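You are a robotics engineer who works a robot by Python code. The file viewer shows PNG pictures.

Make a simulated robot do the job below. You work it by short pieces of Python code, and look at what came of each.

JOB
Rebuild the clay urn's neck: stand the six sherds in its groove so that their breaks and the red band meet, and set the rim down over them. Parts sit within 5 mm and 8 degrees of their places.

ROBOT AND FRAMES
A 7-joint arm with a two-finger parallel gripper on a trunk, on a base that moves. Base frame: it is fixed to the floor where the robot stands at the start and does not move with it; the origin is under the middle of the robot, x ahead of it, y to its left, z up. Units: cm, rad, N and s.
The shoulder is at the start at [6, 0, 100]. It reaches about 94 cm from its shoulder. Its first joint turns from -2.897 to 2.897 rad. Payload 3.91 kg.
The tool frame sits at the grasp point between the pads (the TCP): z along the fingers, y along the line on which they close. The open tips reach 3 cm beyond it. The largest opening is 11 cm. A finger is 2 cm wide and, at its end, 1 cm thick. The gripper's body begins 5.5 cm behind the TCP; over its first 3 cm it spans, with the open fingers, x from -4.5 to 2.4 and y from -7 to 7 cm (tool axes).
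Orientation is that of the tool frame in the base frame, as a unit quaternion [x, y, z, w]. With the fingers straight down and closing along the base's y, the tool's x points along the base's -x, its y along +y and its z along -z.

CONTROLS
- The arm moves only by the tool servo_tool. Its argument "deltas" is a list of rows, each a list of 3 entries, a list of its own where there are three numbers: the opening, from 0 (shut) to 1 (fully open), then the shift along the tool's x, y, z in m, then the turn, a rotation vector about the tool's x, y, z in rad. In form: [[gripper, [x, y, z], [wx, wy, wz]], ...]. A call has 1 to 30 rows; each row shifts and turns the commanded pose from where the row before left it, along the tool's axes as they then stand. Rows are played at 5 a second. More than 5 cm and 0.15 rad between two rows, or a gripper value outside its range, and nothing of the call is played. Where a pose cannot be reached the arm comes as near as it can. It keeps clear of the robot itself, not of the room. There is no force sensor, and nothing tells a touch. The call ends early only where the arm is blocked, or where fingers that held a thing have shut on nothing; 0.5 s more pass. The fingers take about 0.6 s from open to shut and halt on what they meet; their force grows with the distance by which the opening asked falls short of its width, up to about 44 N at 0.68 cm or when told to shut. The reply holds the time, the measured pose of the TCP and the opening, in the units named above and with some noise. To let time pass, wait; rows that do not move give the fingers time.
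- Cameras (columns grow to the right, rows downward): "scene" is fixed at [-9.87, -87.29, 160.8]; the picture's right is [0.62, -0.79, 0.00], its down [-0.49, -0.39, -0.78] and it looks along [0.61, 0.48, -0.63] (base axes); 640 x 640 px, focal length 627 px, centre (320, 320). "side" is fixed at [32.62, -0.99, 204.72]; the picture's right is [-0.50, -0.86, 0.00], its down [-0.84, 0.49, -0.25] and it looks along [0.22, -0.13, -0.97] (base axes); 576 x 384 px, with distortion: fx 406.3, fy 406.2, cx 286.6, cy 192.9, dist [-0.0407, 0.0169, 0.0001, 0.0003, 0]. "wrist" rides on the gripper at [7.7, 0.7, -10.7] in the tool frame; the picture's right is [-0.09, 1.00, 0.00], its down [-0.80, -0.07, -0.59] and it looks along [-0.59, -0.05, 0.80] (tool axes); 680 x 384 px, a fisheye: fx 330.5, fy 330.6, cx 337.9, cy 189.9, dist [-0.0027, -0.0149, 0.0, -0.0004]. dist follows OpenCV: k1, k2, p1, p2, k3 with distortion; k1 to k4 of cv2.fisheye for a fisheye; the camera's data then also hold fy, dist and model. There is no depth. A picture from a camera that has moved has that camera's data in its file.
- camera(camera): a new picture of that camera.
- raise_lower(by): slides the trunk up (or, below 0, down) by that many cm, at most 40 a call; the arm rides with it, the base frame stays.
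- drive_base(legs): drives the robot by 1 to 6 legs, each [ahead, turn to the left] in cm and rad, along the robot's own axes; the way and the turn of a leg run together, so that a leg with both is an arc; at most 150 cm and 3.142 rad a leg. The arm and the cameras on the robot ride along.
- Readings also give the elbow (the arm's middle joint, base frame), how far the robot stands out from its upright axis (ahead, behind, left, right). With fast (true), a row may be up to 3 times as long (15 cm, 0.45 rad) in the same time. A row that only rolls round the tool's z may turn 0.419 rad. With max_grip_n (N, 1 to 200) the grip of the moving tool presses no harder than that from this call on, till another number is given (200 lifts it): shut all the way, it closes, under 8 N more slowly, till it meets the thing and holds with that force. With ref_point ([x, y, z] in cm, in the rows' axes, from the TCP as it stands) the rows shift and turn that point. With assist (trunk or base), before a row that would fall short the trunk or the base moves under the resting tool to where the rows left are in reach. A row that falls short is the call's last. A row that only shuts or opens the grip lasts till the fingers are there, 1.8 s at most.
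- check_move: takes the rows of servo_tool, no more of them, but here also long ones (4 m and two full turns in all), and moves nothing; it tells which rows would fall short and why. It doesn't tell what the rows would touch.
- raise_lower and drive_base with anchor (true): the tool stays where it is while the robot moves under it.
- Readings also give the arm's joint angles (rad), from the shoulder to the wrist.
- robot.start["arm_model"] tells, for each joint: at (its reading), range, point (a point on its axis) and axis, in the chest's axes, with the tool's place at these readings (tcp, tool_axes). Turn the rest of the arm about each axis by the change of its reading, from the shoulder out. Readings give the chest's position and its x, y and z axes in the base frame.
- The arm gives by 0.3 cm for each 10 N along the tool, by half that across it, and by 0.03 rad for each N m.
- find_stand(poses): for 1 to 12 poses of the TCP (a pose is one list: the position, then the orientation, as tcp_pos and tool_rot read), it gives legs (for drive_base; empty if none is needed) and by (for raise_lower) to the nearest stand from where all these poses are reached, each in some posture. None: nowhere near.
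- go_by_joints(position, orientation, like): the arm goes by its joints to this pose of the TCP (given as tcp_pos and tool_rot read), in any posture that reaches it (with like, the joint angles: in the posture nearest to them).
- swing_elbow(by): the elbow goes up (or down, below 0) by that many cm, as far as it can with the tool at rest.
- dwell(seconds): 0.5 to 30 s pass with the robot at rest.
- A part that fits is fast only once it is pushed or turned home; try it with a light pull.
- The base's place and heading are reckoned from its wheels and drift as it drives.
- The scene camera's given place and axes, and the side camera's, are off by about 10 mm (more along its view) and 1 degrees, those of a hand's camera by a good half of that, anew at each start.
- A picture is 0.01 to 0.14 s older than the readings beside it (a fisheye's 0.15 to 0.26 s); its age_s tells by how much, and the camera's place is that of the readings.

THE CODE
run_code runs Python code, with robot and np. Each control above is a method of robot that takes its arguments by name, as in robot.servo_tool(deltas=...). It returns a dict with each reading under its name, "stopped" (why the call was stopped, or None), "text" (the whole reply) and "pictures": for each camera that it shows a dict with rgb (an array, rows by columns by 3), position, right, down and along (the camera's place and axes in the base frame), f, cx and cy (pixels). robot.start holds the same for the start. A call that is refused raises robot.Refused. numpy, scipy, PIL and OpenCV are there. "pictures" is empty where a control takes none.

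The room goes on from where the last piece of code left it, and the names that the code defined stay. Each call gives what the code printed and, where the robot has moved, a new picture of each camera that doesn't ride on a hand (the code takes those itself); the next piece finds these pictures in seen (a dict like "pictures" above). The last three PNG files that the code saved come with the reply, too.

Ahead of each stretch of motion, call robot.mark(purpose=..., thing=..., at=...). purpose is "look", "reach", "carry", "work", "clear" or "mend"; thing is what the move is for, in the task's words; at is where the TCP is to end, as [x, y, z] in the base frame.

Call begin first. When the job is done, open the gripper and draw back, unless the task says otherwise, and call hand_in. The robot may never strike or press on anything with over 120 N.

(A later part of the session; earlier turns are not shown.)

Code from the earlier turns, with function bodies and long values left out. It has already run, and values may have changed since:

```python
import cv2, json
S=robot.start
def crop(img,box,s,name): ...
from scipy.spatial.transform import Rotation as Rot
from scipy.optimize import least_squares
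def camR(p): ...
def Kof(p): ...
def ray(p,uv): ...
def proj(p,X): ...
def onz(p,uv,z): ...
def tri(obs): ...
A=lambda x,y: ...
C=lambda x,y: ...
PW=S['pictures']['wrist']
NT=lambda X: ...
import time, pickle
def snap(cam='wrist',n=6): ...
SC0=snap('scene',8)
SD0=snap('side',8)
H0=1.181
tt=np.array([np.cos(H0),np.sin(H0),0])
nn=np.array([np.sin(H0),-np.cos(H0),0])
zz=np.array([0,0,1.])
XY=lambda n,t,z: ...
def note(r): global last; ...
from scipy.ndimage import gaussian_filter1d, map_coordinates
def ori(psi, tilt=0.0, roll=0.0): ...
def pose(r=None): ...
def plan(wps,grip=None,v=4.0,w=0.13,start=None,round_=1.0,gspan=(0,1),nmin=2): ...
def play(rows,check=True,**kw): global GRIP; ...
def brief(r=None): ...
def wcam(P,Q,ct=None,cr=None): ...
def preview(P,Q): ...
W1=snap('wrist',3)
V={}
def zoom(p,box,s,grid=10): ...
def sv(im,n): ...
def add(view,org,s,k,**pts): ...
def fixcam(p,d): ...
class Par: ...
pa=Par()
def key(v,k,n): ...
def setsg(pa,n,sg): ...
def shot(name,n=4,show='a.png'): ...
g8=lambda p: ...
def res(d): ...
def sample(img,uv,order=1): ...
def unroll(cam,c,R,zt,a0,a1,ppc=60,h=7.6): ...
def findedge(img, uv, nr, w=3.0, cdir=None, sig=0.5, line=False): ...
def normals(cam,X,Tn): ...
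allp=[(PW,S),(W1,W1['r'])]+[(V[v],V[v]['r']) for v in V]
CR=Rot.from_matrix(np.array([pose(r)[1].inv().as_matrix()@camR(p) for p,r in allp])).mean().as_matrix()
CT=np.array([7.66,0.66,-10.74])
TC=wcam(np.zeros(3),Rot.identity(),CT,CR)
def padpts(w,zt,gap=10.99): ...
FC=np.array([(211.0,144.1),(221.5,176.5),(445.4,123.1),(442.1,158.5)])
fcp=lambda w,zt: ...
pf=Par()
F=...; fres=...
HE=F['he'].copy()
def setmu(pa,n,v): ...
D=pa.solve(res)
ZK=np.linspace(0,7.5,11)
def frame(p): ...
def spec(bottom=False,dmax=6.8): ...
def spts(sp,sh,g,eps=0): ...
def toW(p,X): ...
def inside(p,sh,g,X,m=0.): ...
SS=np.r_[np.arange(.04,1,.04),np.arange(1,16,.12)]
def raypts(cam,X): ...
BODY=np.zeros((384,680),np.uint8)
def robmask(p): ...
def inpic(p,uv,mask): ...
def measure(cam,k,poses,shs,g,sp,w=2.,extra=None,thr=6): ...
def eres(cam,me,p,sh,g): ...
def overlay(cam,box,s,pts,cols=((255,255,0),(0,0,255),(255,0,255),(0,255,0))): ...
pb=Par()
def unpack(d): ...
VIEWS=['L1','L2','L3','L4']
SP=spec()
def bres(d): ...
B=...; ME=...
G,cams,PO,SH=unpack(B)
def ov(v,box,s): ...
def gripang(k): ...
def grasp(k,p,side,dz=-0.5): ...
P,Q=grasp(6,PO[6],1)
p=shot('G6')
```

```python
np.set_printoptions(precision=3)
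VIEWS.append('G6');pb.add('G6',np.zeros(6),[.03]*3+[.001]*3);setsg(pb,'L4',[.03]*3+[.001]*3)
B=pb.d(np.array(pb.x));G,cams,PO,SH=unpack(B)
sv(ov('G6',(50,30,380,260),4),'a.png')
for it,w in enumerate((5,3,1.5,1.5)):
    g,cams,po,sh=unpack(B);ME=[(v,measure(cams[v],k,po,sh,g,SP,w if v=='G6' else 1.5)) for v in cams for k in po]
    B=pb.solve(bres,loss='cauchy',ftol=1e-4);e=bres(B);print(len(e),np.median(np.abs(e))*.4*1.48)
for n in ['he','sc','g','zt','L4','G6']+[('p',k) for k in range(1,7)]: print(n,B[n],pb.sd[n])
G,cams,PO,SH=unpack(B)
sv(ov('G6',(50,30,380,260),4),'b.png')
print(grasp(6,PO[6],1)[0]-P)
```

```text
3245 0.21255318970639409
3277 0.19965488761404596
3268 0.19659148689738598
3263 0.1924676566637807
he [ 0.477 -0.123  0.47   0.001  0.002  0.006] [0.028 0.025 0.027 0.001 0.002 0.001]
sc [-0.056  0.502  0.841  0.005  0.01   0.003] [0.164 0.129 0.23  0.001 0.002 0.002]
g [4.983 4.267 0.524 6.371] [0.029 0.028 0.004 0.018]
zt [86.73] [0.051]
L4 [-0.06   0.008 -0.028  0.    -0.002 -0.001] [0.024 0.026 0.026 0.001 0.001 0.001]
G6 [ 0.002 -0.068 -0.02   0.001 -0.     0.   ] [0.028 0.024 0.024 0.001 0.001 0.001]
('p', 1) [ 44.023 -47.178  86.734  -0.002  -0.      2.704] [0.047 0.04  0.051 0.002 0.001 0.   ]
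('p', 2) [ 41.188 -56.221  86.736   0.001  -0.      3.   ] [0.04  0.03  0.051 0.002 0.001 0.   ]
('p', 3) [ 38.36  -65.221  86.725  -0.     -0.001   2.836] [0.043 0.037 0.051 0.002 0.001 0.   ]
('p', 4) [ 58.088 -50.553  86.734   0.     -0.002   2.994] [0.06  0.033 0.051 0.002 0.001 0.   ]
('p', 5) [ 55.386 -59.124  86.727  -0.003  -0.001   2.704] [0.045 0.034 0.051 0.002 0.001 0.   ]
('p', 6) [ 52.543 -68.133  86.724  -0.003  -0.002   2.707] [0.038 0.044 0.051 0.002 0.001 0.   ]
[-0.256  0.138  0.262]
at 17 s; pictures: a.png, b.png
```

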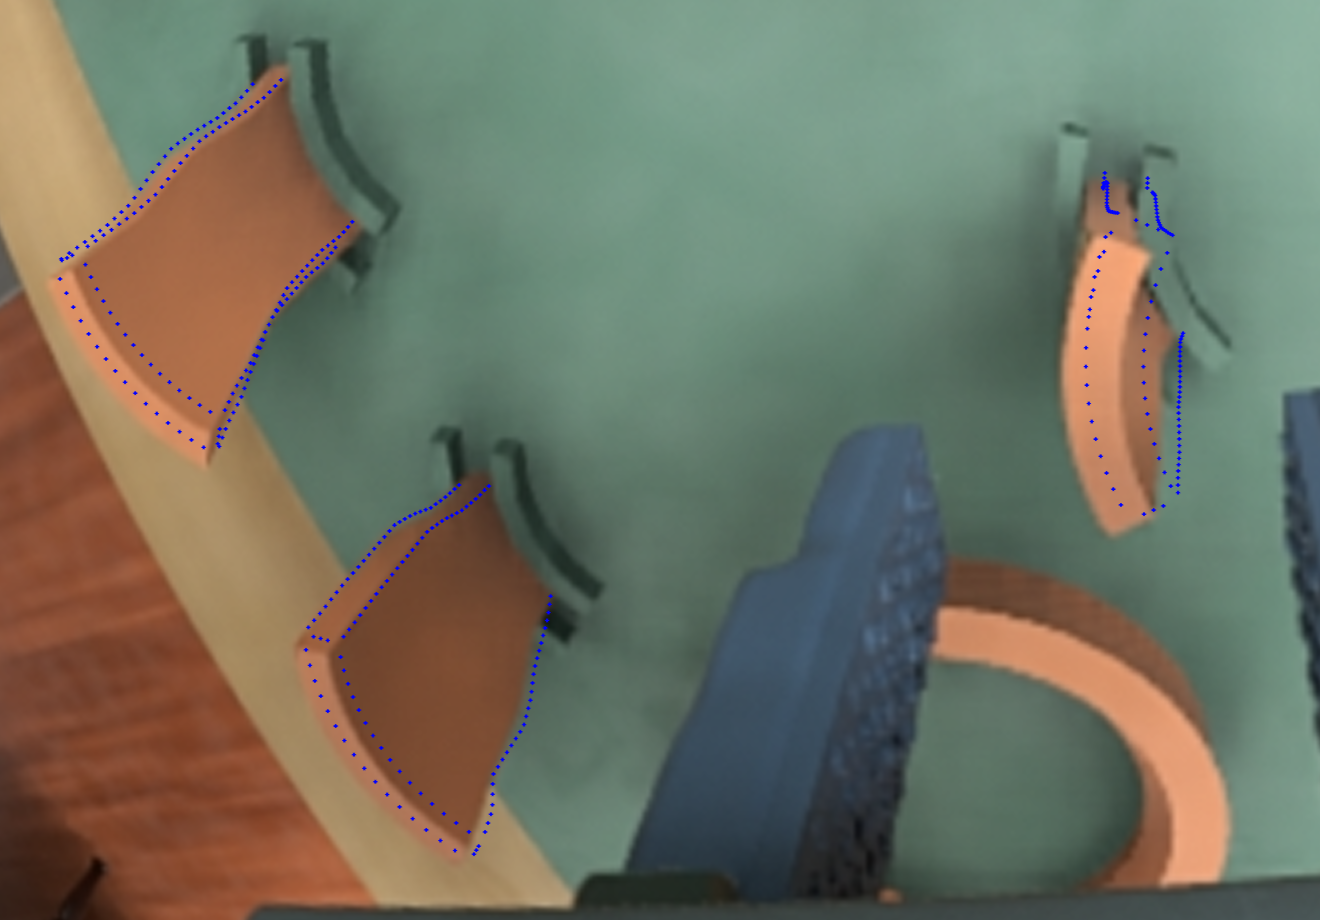

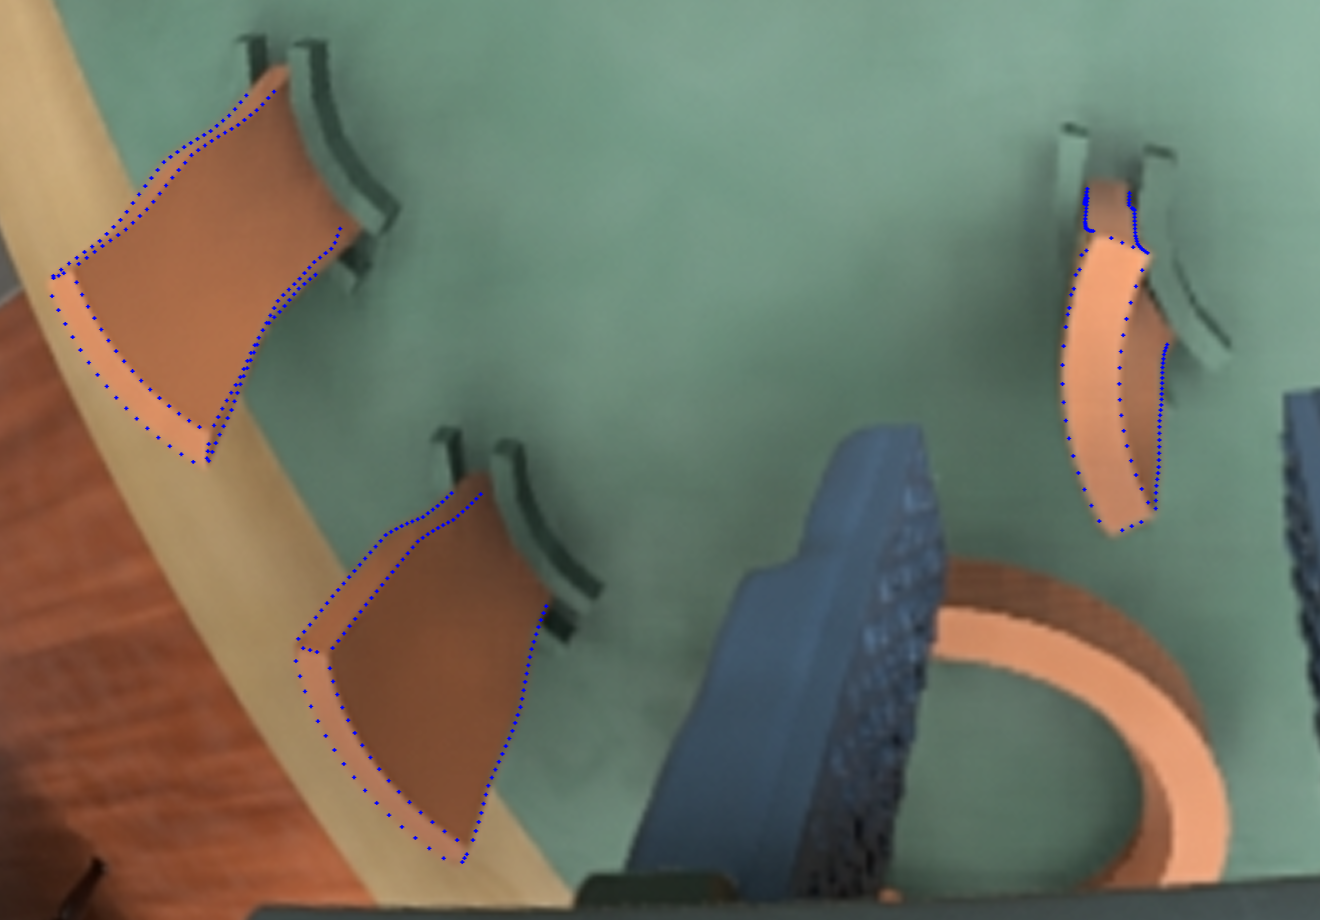

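```python
HE=B['he'].copy();TCt=fixcam(TC,HE)
def toolof(cam):
    M=camR(cam)@camR(TCt).T;Q=Rot.from_matrix(M);return cam['position']-Q.apply(TCt['position']),Q
PO0={k:v.copy() for k,v in PO.items()}
st=toolof(cams['G6']);print(st[0],pose()[0])
P,Q=grasp(6,PO[6],1,-0.3)
robot.mark(purpose='reach',thing='sherd',at=P.tolist())
Z3=[0,0,0]
rows=plan([(P,Q)],v=2.0,start=st,grip=0.24)+[[0.0,Z3,Z3]]
play(rows,max_grip_n=15);brief();p=shot('H6');p['mask']=robmask(p);brief()
print(toolof(fixcam(p,HE))[0],P)
sv(zoom(p,(260,90,400,260),6),'a.png')
```

```text
[ 48.744 -65.99   91.545] [ 48.58 -65.9   91.5 ]
t 19.9 P [ 48.42 -65.86  86.27] nt [ 69.815 -42.52   86.27 ] psi -2.059 zax [0.0014, -0.0062, -1.0] gap 0.76 J [1.731, 0.991, -0.691, 1.21, 0.623, 1.145, 0.796] chest [ 14.226 -16.761  99.96 ] None
t 20.4 P [ 48.41 -65.9   86.29] nt [ 69.821 -42.561  86.29 ] psi -2.059 zax [0.0014, -0.0062, -1.0] gap 0.75 J [1.731, 0.991, -0.691, 1.208, 0.623, 1.145, 0.796] chest [ 14.217 -16.765  99.96 ] None
[ 48.462 -65.949  86.441] [ 48.51  -66.007  86.41 ]
at 20 s; pictures: scene, side, a.png
```

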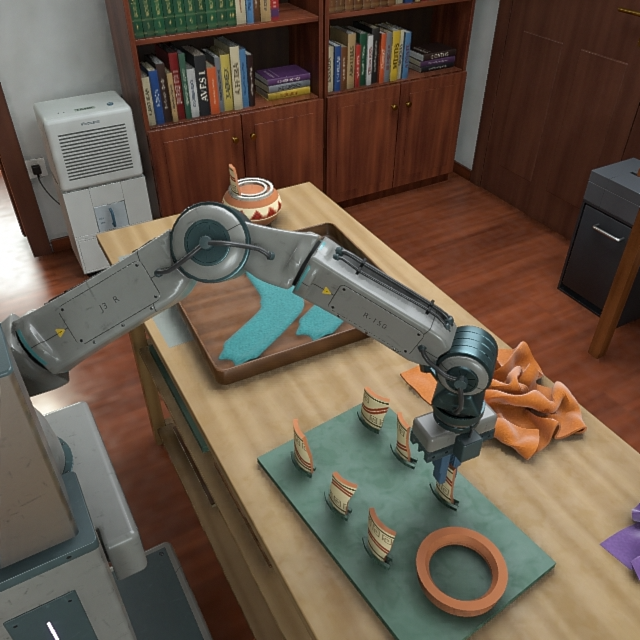

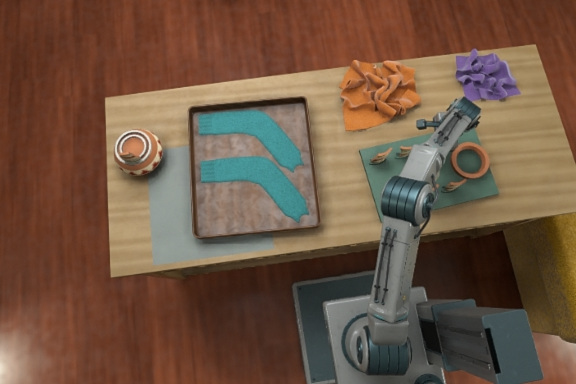

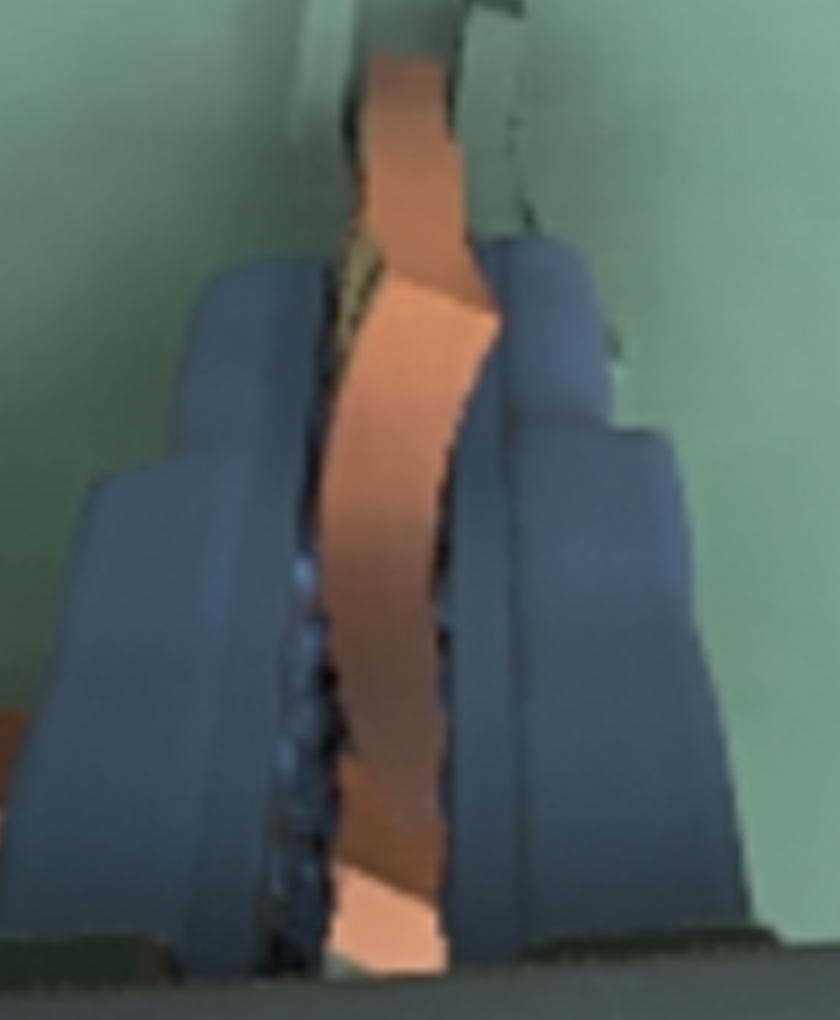

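```python
SPB=spec(True)
def recentre(p,k,dl):
    # perturb a pose about the sherd's own middle: dl = shift(3), rotvec(3) in world axes
    o,M=frame(p);a=gripang(k);c=o+M@np.array([4.6*np.cos(a),4.6*np.sin(a),-3.]);Rm=Rot.from_rotvec(dl[3:]).as_matrix()
    return topose(c+dl[:3]+Rm@(o-c),Rm@M)
def topose(o,M):
    z=M[:,2];ax=np.cross(zz,z);s=np.linalg.norm(ax);rv=ax/max(s,1e-12)*np.arctan2(s,z[2]);N=Rot.from_rotvec(rv).as_matrix().T@M
    return np.r_[o,rv[:2],np.arctan2(N[1,0],N[0,0])]
def fitone(cam,k,poses,sg,ws=(3,2,1.5),sp=None,extra=None):
    poses=dict(poses);p0=poses[k];q=Par();q.add('d',np.zeros(6),sg)
    for w in ws:
        me=measure(cam,k,poses,SH,G,SP if sp is None else sp,w,extra)
        d=q.solve(lambda d:eres(cam,me,recentre(p0,k,d['d']),SH[k],G)/0.5,loss='cauchy');poses[k]=recentre(p0,k,d['d'])
    e=eres(cam,me,poses[k],SH[k],G);print('fit',k,'d',d['d'],'sd',q.sd['d'],'n',len(e),'rms %.2f'%(1.48*np.median(np.abs(e))))
    return poses[k],me
c=fixcam(V['H6'],HE)
m0=measure(c,6,{6:PO[6]},SH,G,SPB)
p6,me=fitone(c,6,{6:PO[6]},[.1,.1,.05,.01,.01,.02]);m1=measure(c,6,{6:p6},SH,G,SPB)
sv(np.hstack([overlay(c,(290,85,370,240),7,[m0['all']],[(0,0,255)]),overlay(c,(290,85,370,240),7,[m1['all'],me['q']],[(0,0,255),(255,255,0)])]),'a.png')
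# calibrate the side camera on the sherd tops and the table corners
SCc=cams['sc']
mid=lambda k:toW(PO0[k],spts(np.array([[.5,.5,0,0,0,0]]),SH[k],G))[0]
sdp={1:C(320,618),2:C(585,552),3:C(758,515),4:C(248,302),5:C(393,267),6:C(597,220)}
pairs=[((97,233),(111,277)),((309,182),(105,97)),((252.3,187),(132.8,146.3)),(A(30,355),C(222,788)),(A(1222,772),C(858,95))]
q=Par();q.add('sd',np.zeros(6),[1,1,1.5,.02,.02,.02])
for i,(a,b) in enumerate(pairs): q.add(i,tri([(SCc,a),(SD0,b)])[0])
def f(d):
    c=fixcam(SD0,d['sd']);r=[(proj(c,mid(k))[0]-sdp[k])/.4 for k in sdp]
    for i,(a,b) in enumerate(pairs): r+=[(proj(SCc,d[i])[0]-a)/.7,(proj(c,d[i])[0]-b)/.7]
    return np.r_[np.concatenate(r),(d[0][2]-d[1][2])/.2,(d[0][2]-78.3)/.4]
d=q.solve(f);print(d,f(d));SDc=fixcam(SD0,d['sd']);print(NT(np.array([d[i] for i in range(5)])));URN=d[2]
```

```text
fit 6 d [-0.099  0.022  0.037  0.007 -0.    -0.014] sd [0.013 0.018 0.036 0.003 0.002 0.004] n 71 rms 0.52
{'sd': array([ 0.267, -0.929,  0.55 , -0.008,  0.011,  0.019]), 0: array([65.361, 40.909, 78.407]), 1: array([121.157,  16.767,  78.365]), 2: array([95.536, 15.013, 87.217]), 3: array([ 36.47 , -39.212,  79.018]), 4: array([ 48.082, -84.442,  79.266])} [-0.122  0.095 -0.039  0.055  1.513 -0.603  1.086 -0.352 -0.711  0.234 -0.998  0.298 -0.022  0.514 -0.276 -0.154  0.388 -0.6    0.111  0.68  -0.515
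  0.217  0.047 -0.767 -0.029  0.011  0.    -0.06   0.191 -0.102 -0.081  0.581  0.211  0.269]
[[ 44.912  62.677  78.407]
 [105.698  61.549  78.365]
 [ 82.665  50.19   87.217]
 [ 48.635 -22.412  79.018]
 [ 76.563 -59.836  79.266]]
at 20 s; pictures: a.png
```

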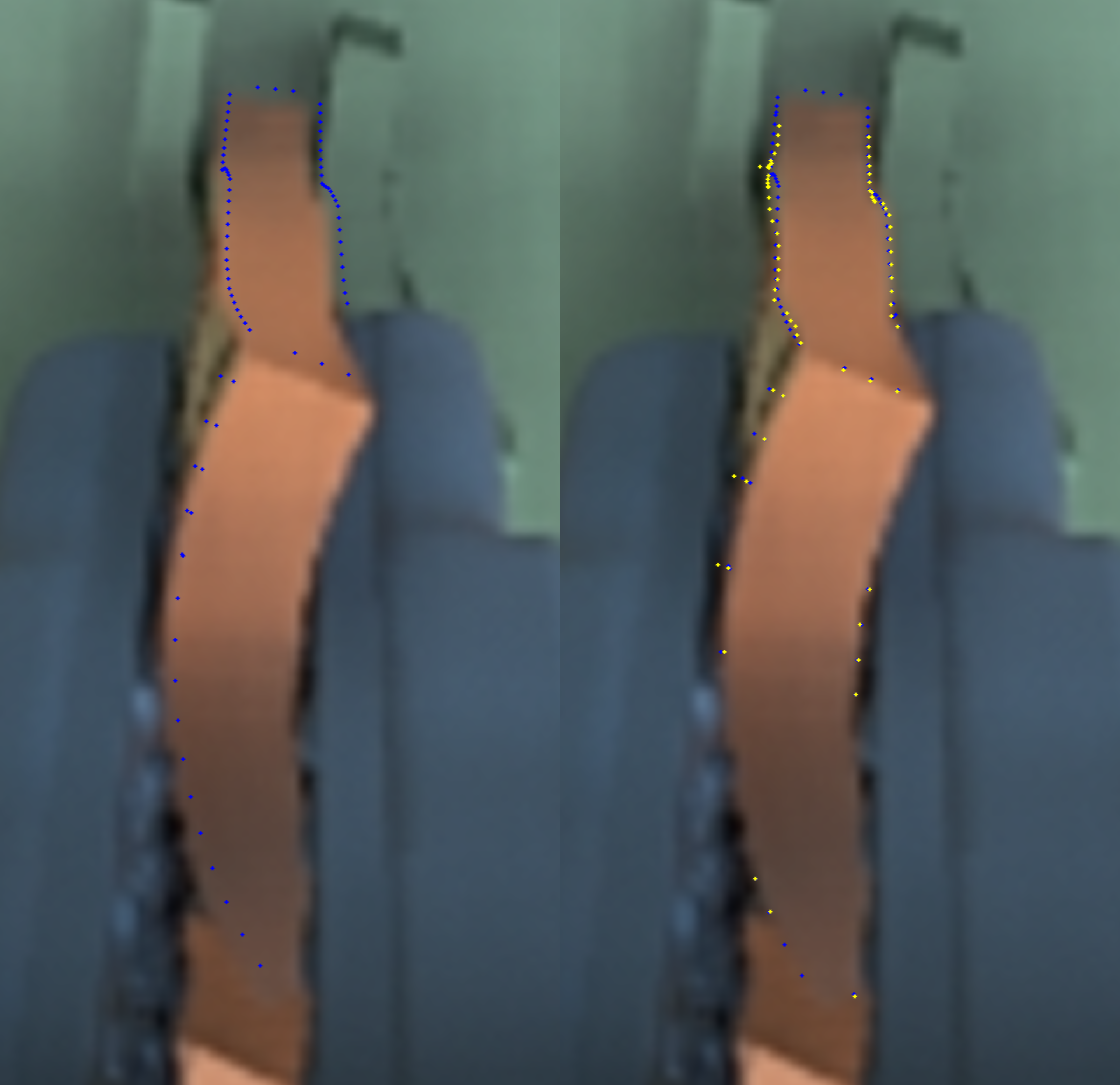

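```python
print('edge',NT(onz(SDc,[(111,277),(575,213)],78.4)),NT(onz(SCc,[(97,233),(300,612)],78.4)))
fb=np.vstack([onz(SDc,[(139.8,157)],87.2),onz(SCc,[(239.2,193.3)],87.2)])-URN;print(np.degrees(np.arctan2(fb[:,1],fb[:,0])),np.hypot(fb[:,0],fb[:,1]))
def inhand(cam,p):
    Pt,Qt=toolof(cam);o,M=frame(p);return Qt.inv().apply(o-Pt),Qt.inv().as_matrix()@M
IH=inhand(c,p6);print(IH)
def basent():
    ch=np.array(last['chest position']);ax=np.array(last['chest axes'][0]);return ch@nn,ch@tt,np.arctan2(ax[1],ax[0])-H0
def legs_to(n1,t1,h1=0.,cur=None):
    n0,t0,h0=cur or basent()
    def end(x):
        n,t,h=n0,t0,h0
        for a in x[1:]:
            for i in range(20): hh=h+a/40;t+=x[0]/40*np.cos(hh);n-=x[0]/40*np.sin(hh);h+=a/20
        return [n-n1,t-t1,(h-h1)*50]
    x=least_squares(end,[t1-t0,0,0]).x;return [[float(x[0]/2),float(x[1])],[float(x[0]/2),float(x[2])]]
robot.mark(purpose='carry',thing='sherd',at=XY(78.9,47.6,93.6).tolist())
note(robot.raise_lower(by=16));brief()
L=legs_to(16,26);print(L)
note(robot.drive_base(legs=L));brief();print(basent())
```

```text
edge [[ 44.872  62.623  78.4  ]
 [ 41.66  -85.374  78.4  ]] [[ 44.964  62.866  78.4  ]
 [ 42.654 -47.791  78.4  ]]
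[-177.05   176.672] [4.412 4.428]
(array([-0.127,  4.539, -0.302]), array([[-0.039, -0.999, -0.008],
       [-0.999,  0.039,  0.001],
       [-0.   ,  0.008, -1.   ]]))
t 23.0 P [ 48.43 -65.85 102.36] nt [ 69.82  -42.507 102.36 ] psi -2.059 zax [0.0014, -0.0062, -1.0] gap 0.75 J [1.737, 0.986, -0.679, 1.211, 0.613, 1.141, 0.801] chest [ 14.297 -16.775 115.86 ] None
[[21.41015824858927, -0.07796798228926308], [21.41015824858927, 0.07903977875011874]]
t 26.0 P [ 66.27 -26.91 102.4 ] nt [ 71.525   0.291 102.4  ] psi -2.069 zax [0.0003, -0.0045, -1.0] gap 0.75 J [1.737, 0.988, -0.681, 1.208, 0.611, 1.143, 0.801] chest [ 16.274  26.729 116.01 ] None
(np.float64(16.273708511394005), np.float64(26.72904995105854), np.float64(-0.011379468873581322))
at 26 s; pictures: scene, side
```

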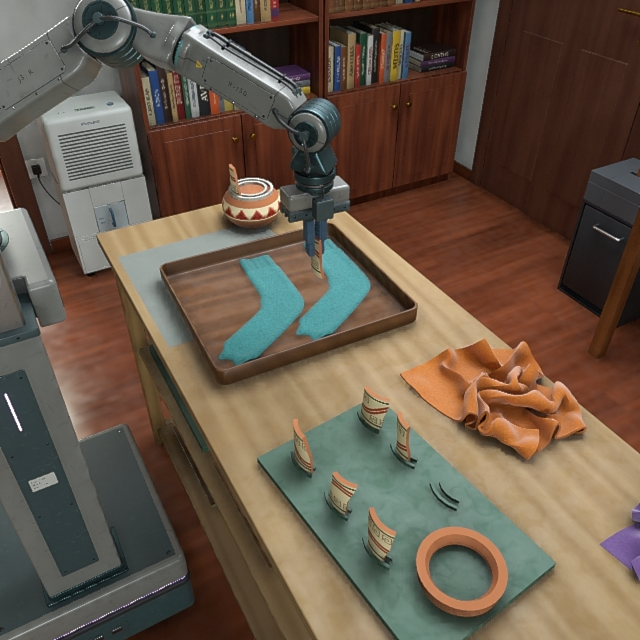

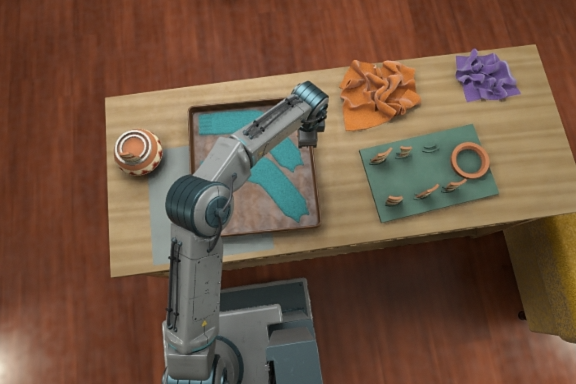

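```python
T=np.r_[URN[:2]+[-13.5,0.0],101.5]
robot.mark(purpose='carry',thing='sherd',at=[URN[0]-4.4,URN[1]-1.3,93.6])
play(plan([(T,ori(np.radians(-74)))]));brief();p=shot('U1');brief()
```

```text
t 28.9 P [ 81.97  15.08 101.3 ] nt [ 70.091  45.097 101.3  ] psi -1.290 zax [-0.0004, 0.0028, -1.0] gap 0.75 J [0.979, 0.75, -0.518, 1.635, 0.457, 0.881, 0.782] chest [ 16.282  26.787 116.01 ] None
t 29.4 P [ 81.99  15.13 101.28] nt [ 70.09   45.151 101.28 ] psi -1.290 zax [0.0008, 0.0044, -1.0] gap 0.75 J [0.981, 0.75, -0.517, 1.635, 0.457, 0.88, 0.782] chest [ 16.125  26.96  115.88 ] None
at 29 s; pictures: scene, side, a.png
```

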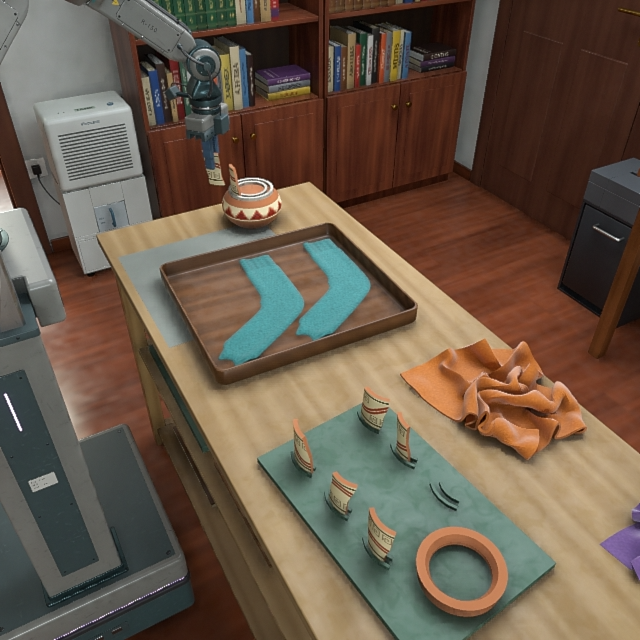

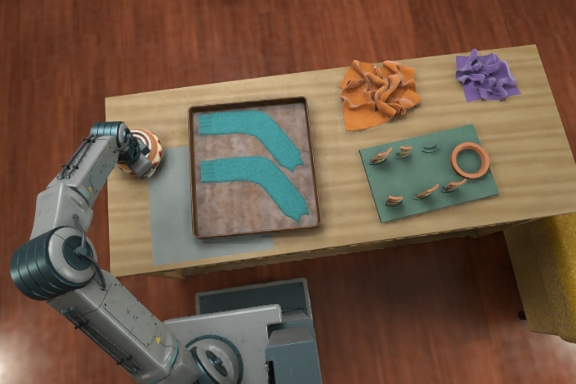

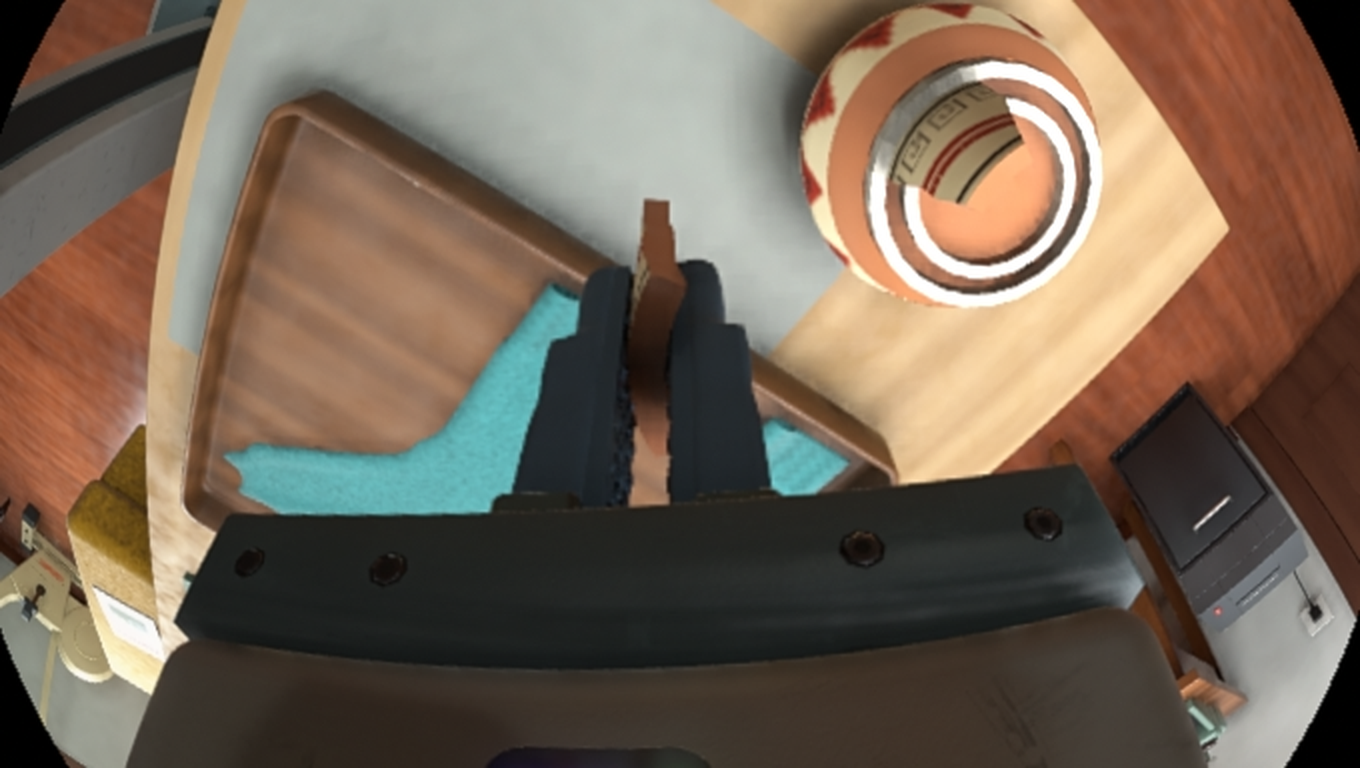

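```python
sv(zoom(V['U1'],(420,20,560,160),9),'a.png')
```

```text
at 29 s; pictures: a.png
```

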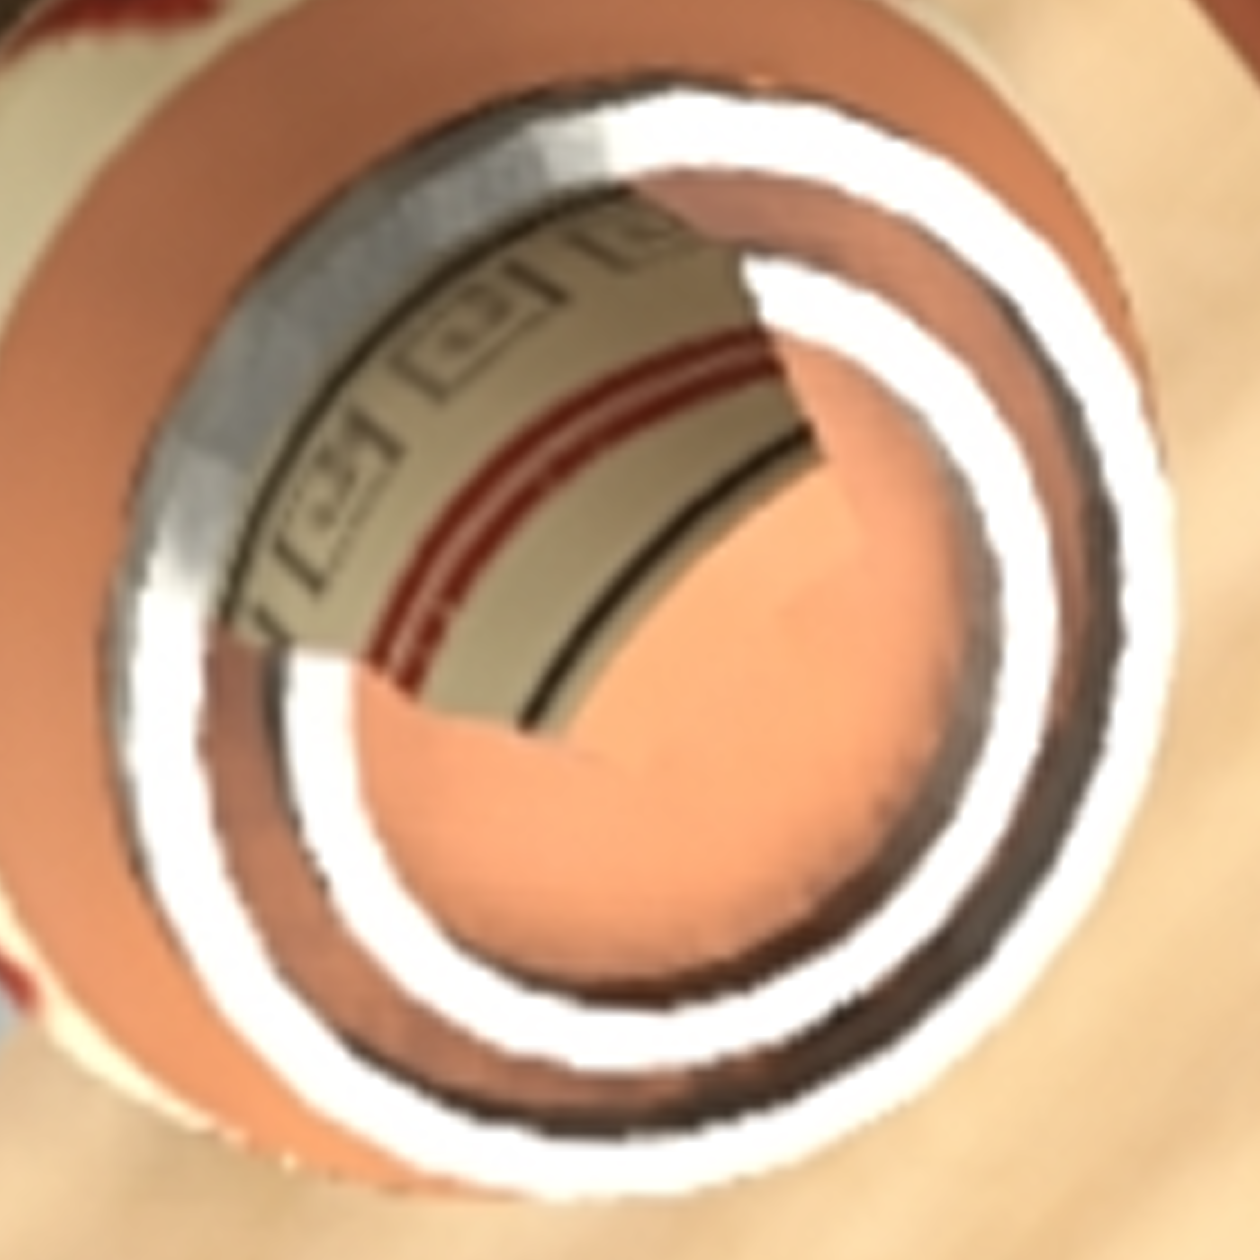

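```python
def fingers(cam,gap):
    Pt,Qt=toolof(cam);M=Qt.as_matrix()
    def f(X):
        Y=(X-Pt)@M;ay=np.abs(Y[...,1]);z=Y[...,2]
        return (np.abs(Y[...,0])<1.0)&(ay>gap/2+0.07)&(ay<gap/2+np.where(z<1,1.65,1.15))&(z<3.05)&(z>-6)
    return f
yy,xx=np.mgrid[:384,:680];BM=cv2.dilate(BODY,np.ones((9,9),np.uint8)).astype(bool)|(np.hypot(xx-337.9,yy-189.9)>352)
c=fixcam(V['U1'],HE);c['mask']=BM
zp=lambda L:np.array(L)/9+[420,20]
circ=[zp([(355,720),(470,970),(640,1010),(850,915),(1000,620),(880,380)]),zp([(288,720),(420,1005),(630,1070),(900,945),(1055,620),(900,310)]),zp([(203,720),(370,1060),(620,1140),(940,990),(1125,610),(950,250),(700,168)]),zp([(130,720),(300,1110),(600,1197),(1178,600),(960,170),(700,90)])]
fp=dict(ktA=(812,430),ktB=(524,728),kbA=(632,190),kbB=(220,625),toA=(828,460),toB=(566,742))
q=Par();q.add('u',URN);q.add('r',[3.5,4.1,5.1,5.7]);q.add('zt',93.6);q.add('a',[2.0,3.0])
Rm=(G['Ro']+G['Ri'])/2
def f(d):
    r=[(np.linalg.norm((onz(c,circ[i],d['u'][2])-d['u'])[:,:2],axis=1)-d['r'][i])/.03 for i in range(4)]
    for n,uv in fp.items():
        dd={'to':0,'kt':G['kt'],'kb':G['kb']}[n[:2]];th=d['a'][0]+np.interp(dd,ZK,SH[2][1]) if n[2]=='A' else d['a'][1]+np.interp(dd,ZK,SH[6][0])
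        r.append((proj(c,[d['u'][0]+G['Ro']*np.cos(th),d['u'][1]+G['Ro']*np.sin(th),d['zt'][0]-dd])[0]-zp(uv))/.5)
    return np.r_[np.concatenate(r),((d['r'][1]+d['r'][2])/2-Rm)/.02]
d=q.solve(f);print(d,q.sd,f(d),np.degrees(d['a']));dU=d
# ring closure
order=[6,1,5,3,4,2];m=ZK<6.9
tot=0
for a,b in zip(order[:-1],order[1:]):
    df=np.degrees(SH[a][1]-SH[b][0])[m];print(a,b,df.round(1),df.mean());tot+=df.mean()
print('sum of gaps (deg)',360-np.degrees(d['a'][1]-d['a'][0])-tot)
UF=unroll(c,d['u'],G['Ro'],d['zt'][0],90,190)
sv(np.hstack([unroll(cams['L2'],PO0[2],G['Ro'],PO0[2][2],135,210),UF,unroll(cams['L4'],PO0[6],G['Ro'],PO0[6][2],115,190)]),'a.png')
```

```text
{'u': array([96.009, 16.929, 86.77 ]), 'r': array([3.528, 4.208, 5.011, 5.737]), 'zt': array([93.572]), 'a': array([1.83 , 3.544])} {'u': array([0.073, 0.028, 0.12 ]), 'r': array([0.023, 0.022, 0.025, 0.032]), 'zt': array([0.141]), 'a': array([0.007, 0.005])} [-0.501  4.255  0.354 -5.902  0.247 -0.114 -1.058  1.067  0.39  -4.638 -0.034  0.194 -0.21  -0.626  0.706 -4.603  2.495 -0.365  0.097 -1.034  3.205
 -1.036  1.074 -0.532  0.227 -0.166 -0.28  -0.061  0.881  3.315 -0.243  2.013 -0.073 -0.667  0.608 -0.478 -1.038 -0.764] [104.869 203.051]
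6 1 [51.4 50.3 50.8 50.5 50.2 50.7 50.9 51.1 50.5 49.2] 50.559422434064906
1 5 [47.6 46.6 46.8 46.9 47.  47.2 47.1 46.9 47.2 46.7] 47.020234140968896
5 3 [45.  44.5 44.5 44.4 44.8 44.5 44.5 44.4 45.1 39.4] 44.11724044828337
3 4 [58.  57.6 57.2 57.8 58.1 57.7 57.5 57.6 58.3 56.4] 57.60070749483441
4 2 [54.2 53.7 53.7 53.4 53.5 54.4 53.8 52.2 53.6 53.7] 53.620888498812555
sum of gaps (deg) 8.900254869031556
at 29 s; pictures: a.png
```

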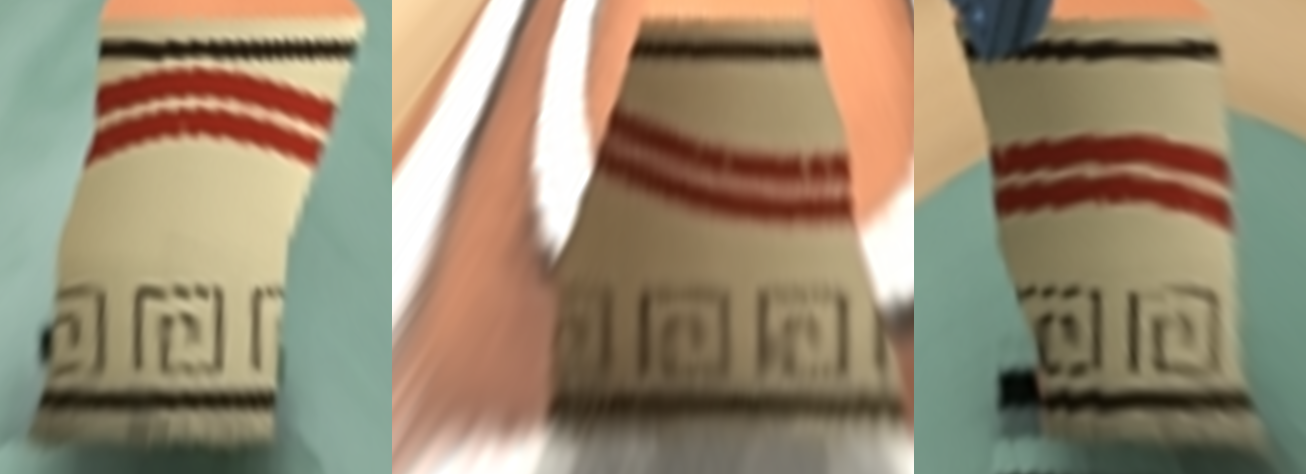

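```python
aF=dU['a'].mean()
SH[0]=np.array([dU['a'][0]+SH[2][1]-aF,dU['a'][1]+SH[6][0]-aF])
RR=dU['r'].copy();DL=dU['zt'][0]-dU['u'][2]
TH=np.radians(np.arange(0,360,4.))
def ringpts(u,rr,idx,th): return np.c_[u[0]+rr[idx]*np.cos(th),u[1]+rr[idx]*np.sin(th),np.full(len(th),u[2])]
def mring(cam,u,rr,poses,w,extra=None,thr=10):
    idx=np.repeat(np.arange(4),len(TH));th=np.tile(TH,4);X=ringpts(u,rr,idx,th)
    uv,nr=normals(cam,X,np.c_[-np.sin(th),np.cos(th),0*th]);rad=np.c_[np.cos(th),np.sin(th),0*th]
    sg=np.sign(((proj(cam,X+.01*rad)-uv)*nr).sum(1))*np.where(idx%2==0,1,-1);nr*=sg[:,None]
    rp=raypts(cam,X);ok=inpic(cam,uv,cam['mask'])
    for j in poses: ok&=~inside(poses[j],SH[j],G,rp[:,8:],0.08).any(1)
    if extra:
        dd=cam['position']-X;ok&=~extra(X[:,None]+np.linspace(0,1,150)[None,:,None]*dd[:,None]).any(1)
    vis=ok.copy()
    off,m,c0,c1=findedge(cam['img'],uv,nr,w,cdir=[0,0.2,0.8])
    ok&=(m>thr)&(np.abs(off)<=w+.3)&(c1[:,2]>0.78*c1[:,0])
    return dict(idx=idx[ok],th=th[ok],q=(uv+off[:,None]*nr)[ok],nr=nr[ok],all=uv[vis],sat=np.clip((c1[ok].mean(1)-200)/45,0,1))
def rres(cam,me,u,rr,bl=0.): return ((proj(cam,ringpts(u,rr,me['idx'],me['th']))-me['q'])*me['nr']).sum(1)-bl*me['sat']
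q=Par();q.add('u',dU['u']);q.add('r',RR);q.add('dl',DL);q.add('s',SH[0].ravel(),.03);q.add('bl',0.3,0.3)
d=q.d(np.array(q.x))
pF=lambda d:np.r_[d['u'][:2],d['u'][2]+d['dl'][0],0,0,aF]
for w in (3,2,1.5):
    SH[0]=d['s'].reshape(2,-1)
    mr=mring(c,d['u'],d['r'],{0:pF(d)},w);mf=measure(c,0,{0:pF(d)},SH,G,SP,w)
    def f(d):
        s=d['s'].reshape(2,-1)
        return np.r_[rres(c,mr,d['u'],d['r'],d['bl'])/.5,eres(c,mf,pF(d),s,G)/.5,((d['r'][1]+d['r'][2])/2-Rm)/.02,np.diff(s[0]-SH[2][1])/.01,np.diff(s[1]-SH[6][0])/.01]
    d=q.solve(f,loss='cauchy')
print({k:(d[k],q.sd[k]) for k in('u','r','dl','bl')},np.std(f(d))*.5);dU1=d;SH[0]=d['s'].reshape(2,-1)
sv(overlay(c,(420,20,560,160),8,[np.vstack([mr['all'],mf['all']])],[(0,0,255)]),'a.png')
def mprofile(cam,p,k,d0,d1):
    th=np.radians(np.arange(-45,45,0.1));dd=np.linspace(d0,d1,14);T_,D_=np.meshgrid(th,dd)
    X=toW(p,np.stack([G['Ro']*np.cos(T_),G['Ro']*np.sin(T_),-D_],-1).reshape(-1,3))
    g=sample(cam['img'],proj(cam,X),3).mean(1).reshape(T_.shape).mean(0)
    ok=(th>np.interp(dd,ZK,SH[k][0]).max()+.02)&(th<np.interp(dd,ZK,SH[k][1]).min()-.02)
    l=gaussian_filter1d(np.log(g),7,order=2);from scipy.signal import find_peaks
    pk,_=find_peaks(l*ok,height=0.0008);return [(round(float(np.degrees(th[i])),1),int(l[i]*1e4)) for i in pk]
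print(0,mprofile(c,pF(d),0,4.7,5.6))
for k,v,rg in [(6,'L4',1),(6,'L2',1),(6,'L3',1),(1,'L1',0),(1,'L2',0),(5,'L4',0),(5,'L2',0),(3,'L2',0),(4,'L4',0),(4,'L4',1),(4,'L1',0),(4,'L1',1),(2,'L2',1),(2,'L1',1)]:
    print(k,v,mprofile(cams[v],PO0[k],k,*((4.7,5.6) if rg else (1.2,2.1))))
```

```text
{'u': (array([95.961, 16.95 , 86.879]), array([0.038, 0.015, 0.063])), 'r': (array([3.518, 4.208, 4.99 , 5.702]), array([0.015, 0.016, 0.016, 0.018])), 'dl': (array([6.726]), array([0.016])), 'bl': (array([-0.15]), array([0.102]))} 0.3282998833426877
0 [(-22.7, 23), (-15.6, 36), (-0.2, 21), (7.0, 30), (12.0, 8), (22.3, 35)]
6 L4 [(-15.5, 23), (-10.5, 13), (-5.1, 47), (1.9, 59), (6.6, 20), (17.3, 18)]
6 L2 [(-15.5, 11), (-10.4, 9), (-4.9, 24), (1.7, 61), (6.8, 11), (11.6, 8), (17.3, 8)]
6 L3 [(-15.5, 19), (-10.4, 8), (-5.1, 45), (1.9, 57), (6.6, 19), (17.4, 18)]
1 L1 [(-27.4, 48), (-22.2, 18), (-17.4, 9), (-11.9, 76), (-4.9, 80), (0.2, 20), (5.4, 11), (10.6, 47), (17.6, 69), (21.6, 8)]
1 L2 [(-4.8, 19), (0.2, 15), (5.6, 10), (10.7, 41), (17.7, 43)]
5 L4 [(-15.1, 45), (-8.0, 61), (-3.0, 17), (1.8, 10), (7.4, 72)]
5 L2 [(-14.9, 21), (-8.0, 34), (-2.9, 16), (2.0, 8), (7.5, 48)]
3 L2 [(-26.3, 11), (-21.1, 8), (-15.8, 51), (-8.8, 49), (-4.3, 13), (1.1, 9), (6.6, 42), (13.6, 34), (18.4, 17)]
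4 L4 [(-22.7, 37), (-17.7, 26), (-12.4, 10), (-7.4, 57)]
4 L4 [(-0.4, 65), (4.7, 13), (9.7, 13), (15.1, 41), (22.1, 58)]
4 L1 [(-22.9, 37), (-18.1, 19), (-12.4, 8), (-7.4, 42)]
4 L1 [(-0.6, 31), (4.4, 8)]
2 L2 [(-22.6, 12), (-17.6, 42), (-10.5, 48), (-5.3, 20), (-0.7, 8), (5.1, 47), (12.1, 45)]
2 L1 [(-22.9, 8), (-17.4, 22), (-10.4, 23), (5.0, 9)]
at 29 s; pictures: a.png
```

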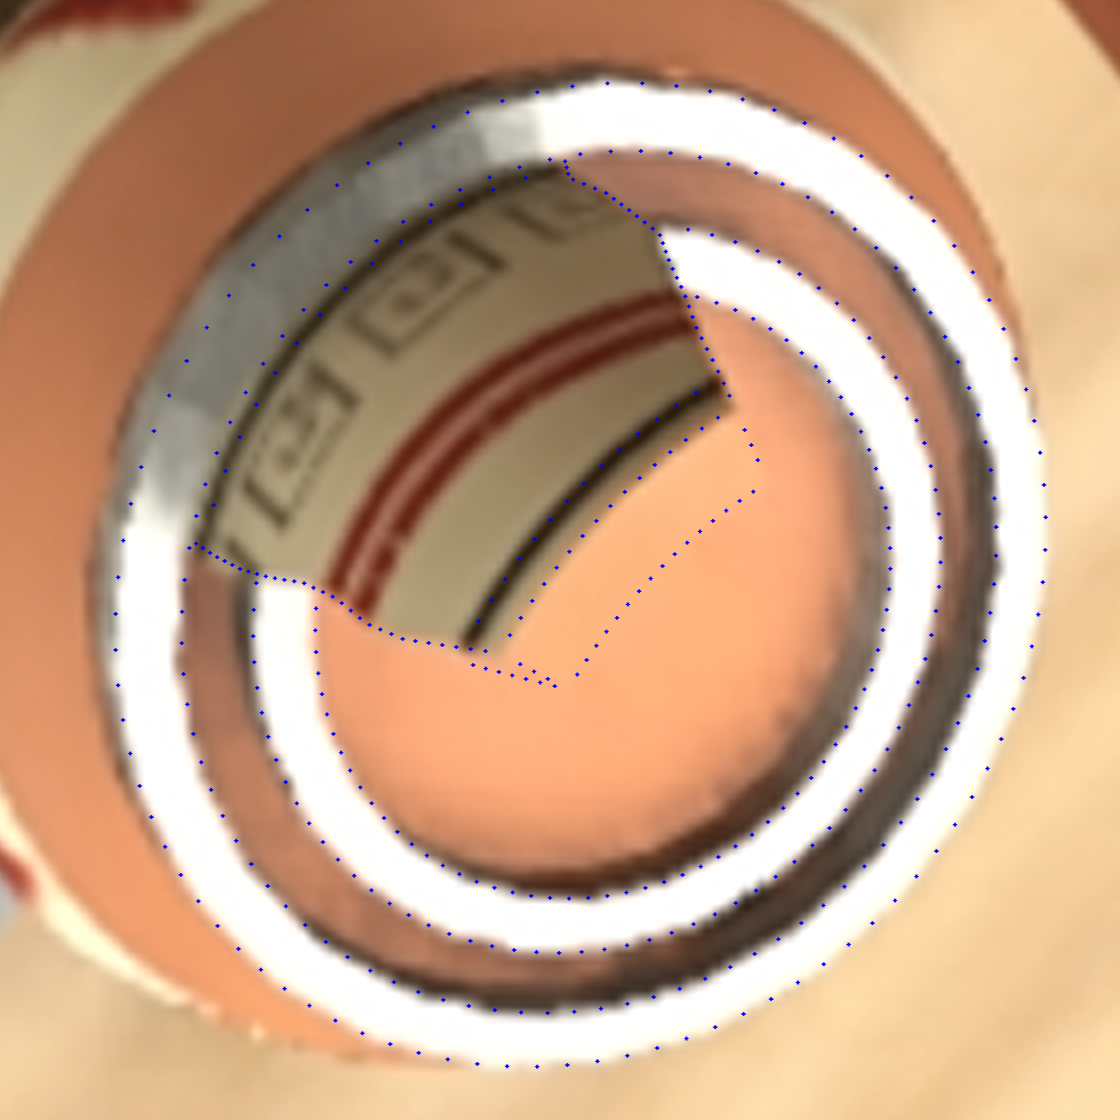

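```python
from scipy.spatial import cKDTree
DEL={0:0,6:50.05,1:101.85,5:149.95,3:195.8,4:254.8,2:309.9}
def heldpose(Pt,Qt,ih): return topose(Pt+Qt.apply(ih[0]),Qt.as_matrix()@ih[1])
def toolfor(p,ih):
    o,M=frame(p);Q=Rot.from_matrix(M@ih[1].T);return o-Q.apply(ih[0]),Q
def cloud(k):
    L=[(u,rho,d,0,0,0) for u in (0,1) for rho in np.linspace(0,1,8) for d in np.linspace(0,G['H'],120)]+[(u,rho,d,0,0,0) for u in np.linspace(0,1,25) for rho in(0,1) for d in np.linspace(0,G['H'],30)]
    return spts(np.array(L,float),SH[k],G)
def fcloud(gap):
    return np.array([(x,s*(gap/2+y*(1.0 if z>1 else 1.6)),z) for x in np.linspace(-1,1,9) for s in(-1,1) for y in(0,.25,.5,1) for z in np.linspace(-3,3,25)])
def trace(rows,st):
    P,Q=st;out=[]
    for g,dp,dr in rows:
        for f in(.25,.5,.75,1): out.append((P+Q.apply(np.array(dp)*100*f),Q*Rot.from_rotvec(np.array(dr)*f),g))
        P,Q=out[-1][:2]
    return out
def clear(rows,st,k,ih,placed):
    tr=cKDTree(np.vstack([toW(placed[j],cloud(j)) for j in placed]));cl=cloud(k) if k else None;o=[]
    for P,Q,g in trace(rows,st):
        o.append((tr.query(toW(heldpose(P,Q,ih),cl))[0].min() if k else 9,tr.query(Q.apply(fcloud(max(g*11,.75)))+P)[0].min()))
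    return np.array(o).reshape(-1,4,2).min(1).T.round(2)
G['H']=7.3
for nm in('H6','U1'):
    cc=fixcam(V[nm],HE);cc['mask']=BM
    ph,me=fitone(cc,6,{6:heldpose(*toolof(cc),IH)},[.1,.1,.04,.006,.006,.02],extra=fingers(cc,.75));print(inhand(cc,ph))
    m1=measure(cc,6,{6:ph},SH,G,SPB,extra=fingers(cc,.75))
    c2=dict(cc);c2['rgb']=np.clip(255*(cc['img']/255)**.7,0,255).astype(np.uint8)
    sv(overlay(c2,(290,85,370,240),7,[m1['all']],[(0,255,255)]),nm+'.png')
```

```text
fit 6 d [ 0.003  0.025  0.004  0.003 -0.004 -0.007] sd [0.012 0.015 0.035 0.003 0.002 0.004] n 91 rms 0.54
(array([-0.151,  4.524, -0.314]), array([[-0.031, -0.999, -0.013],
       [-1.   ,  0.031, -0.001],
       [ 0.002,  0.013, -1.   ]]))
fit 6 d [-0.002  0.032  0.027  0.007 -0.003  0.   ] sd [0.006 0.018 0.032 0.003 0.001 0.003] n 88 rms 0.53
(array([-0.113,  4.531, -0.35 ]), array([[-0.039, -0.999, -0.014],
       [-0.999,  0.039, -0.004],
       [ 0.005,  0.013, -1.   ]]))
at 29 s; pictures: H6.png, U1.png
```

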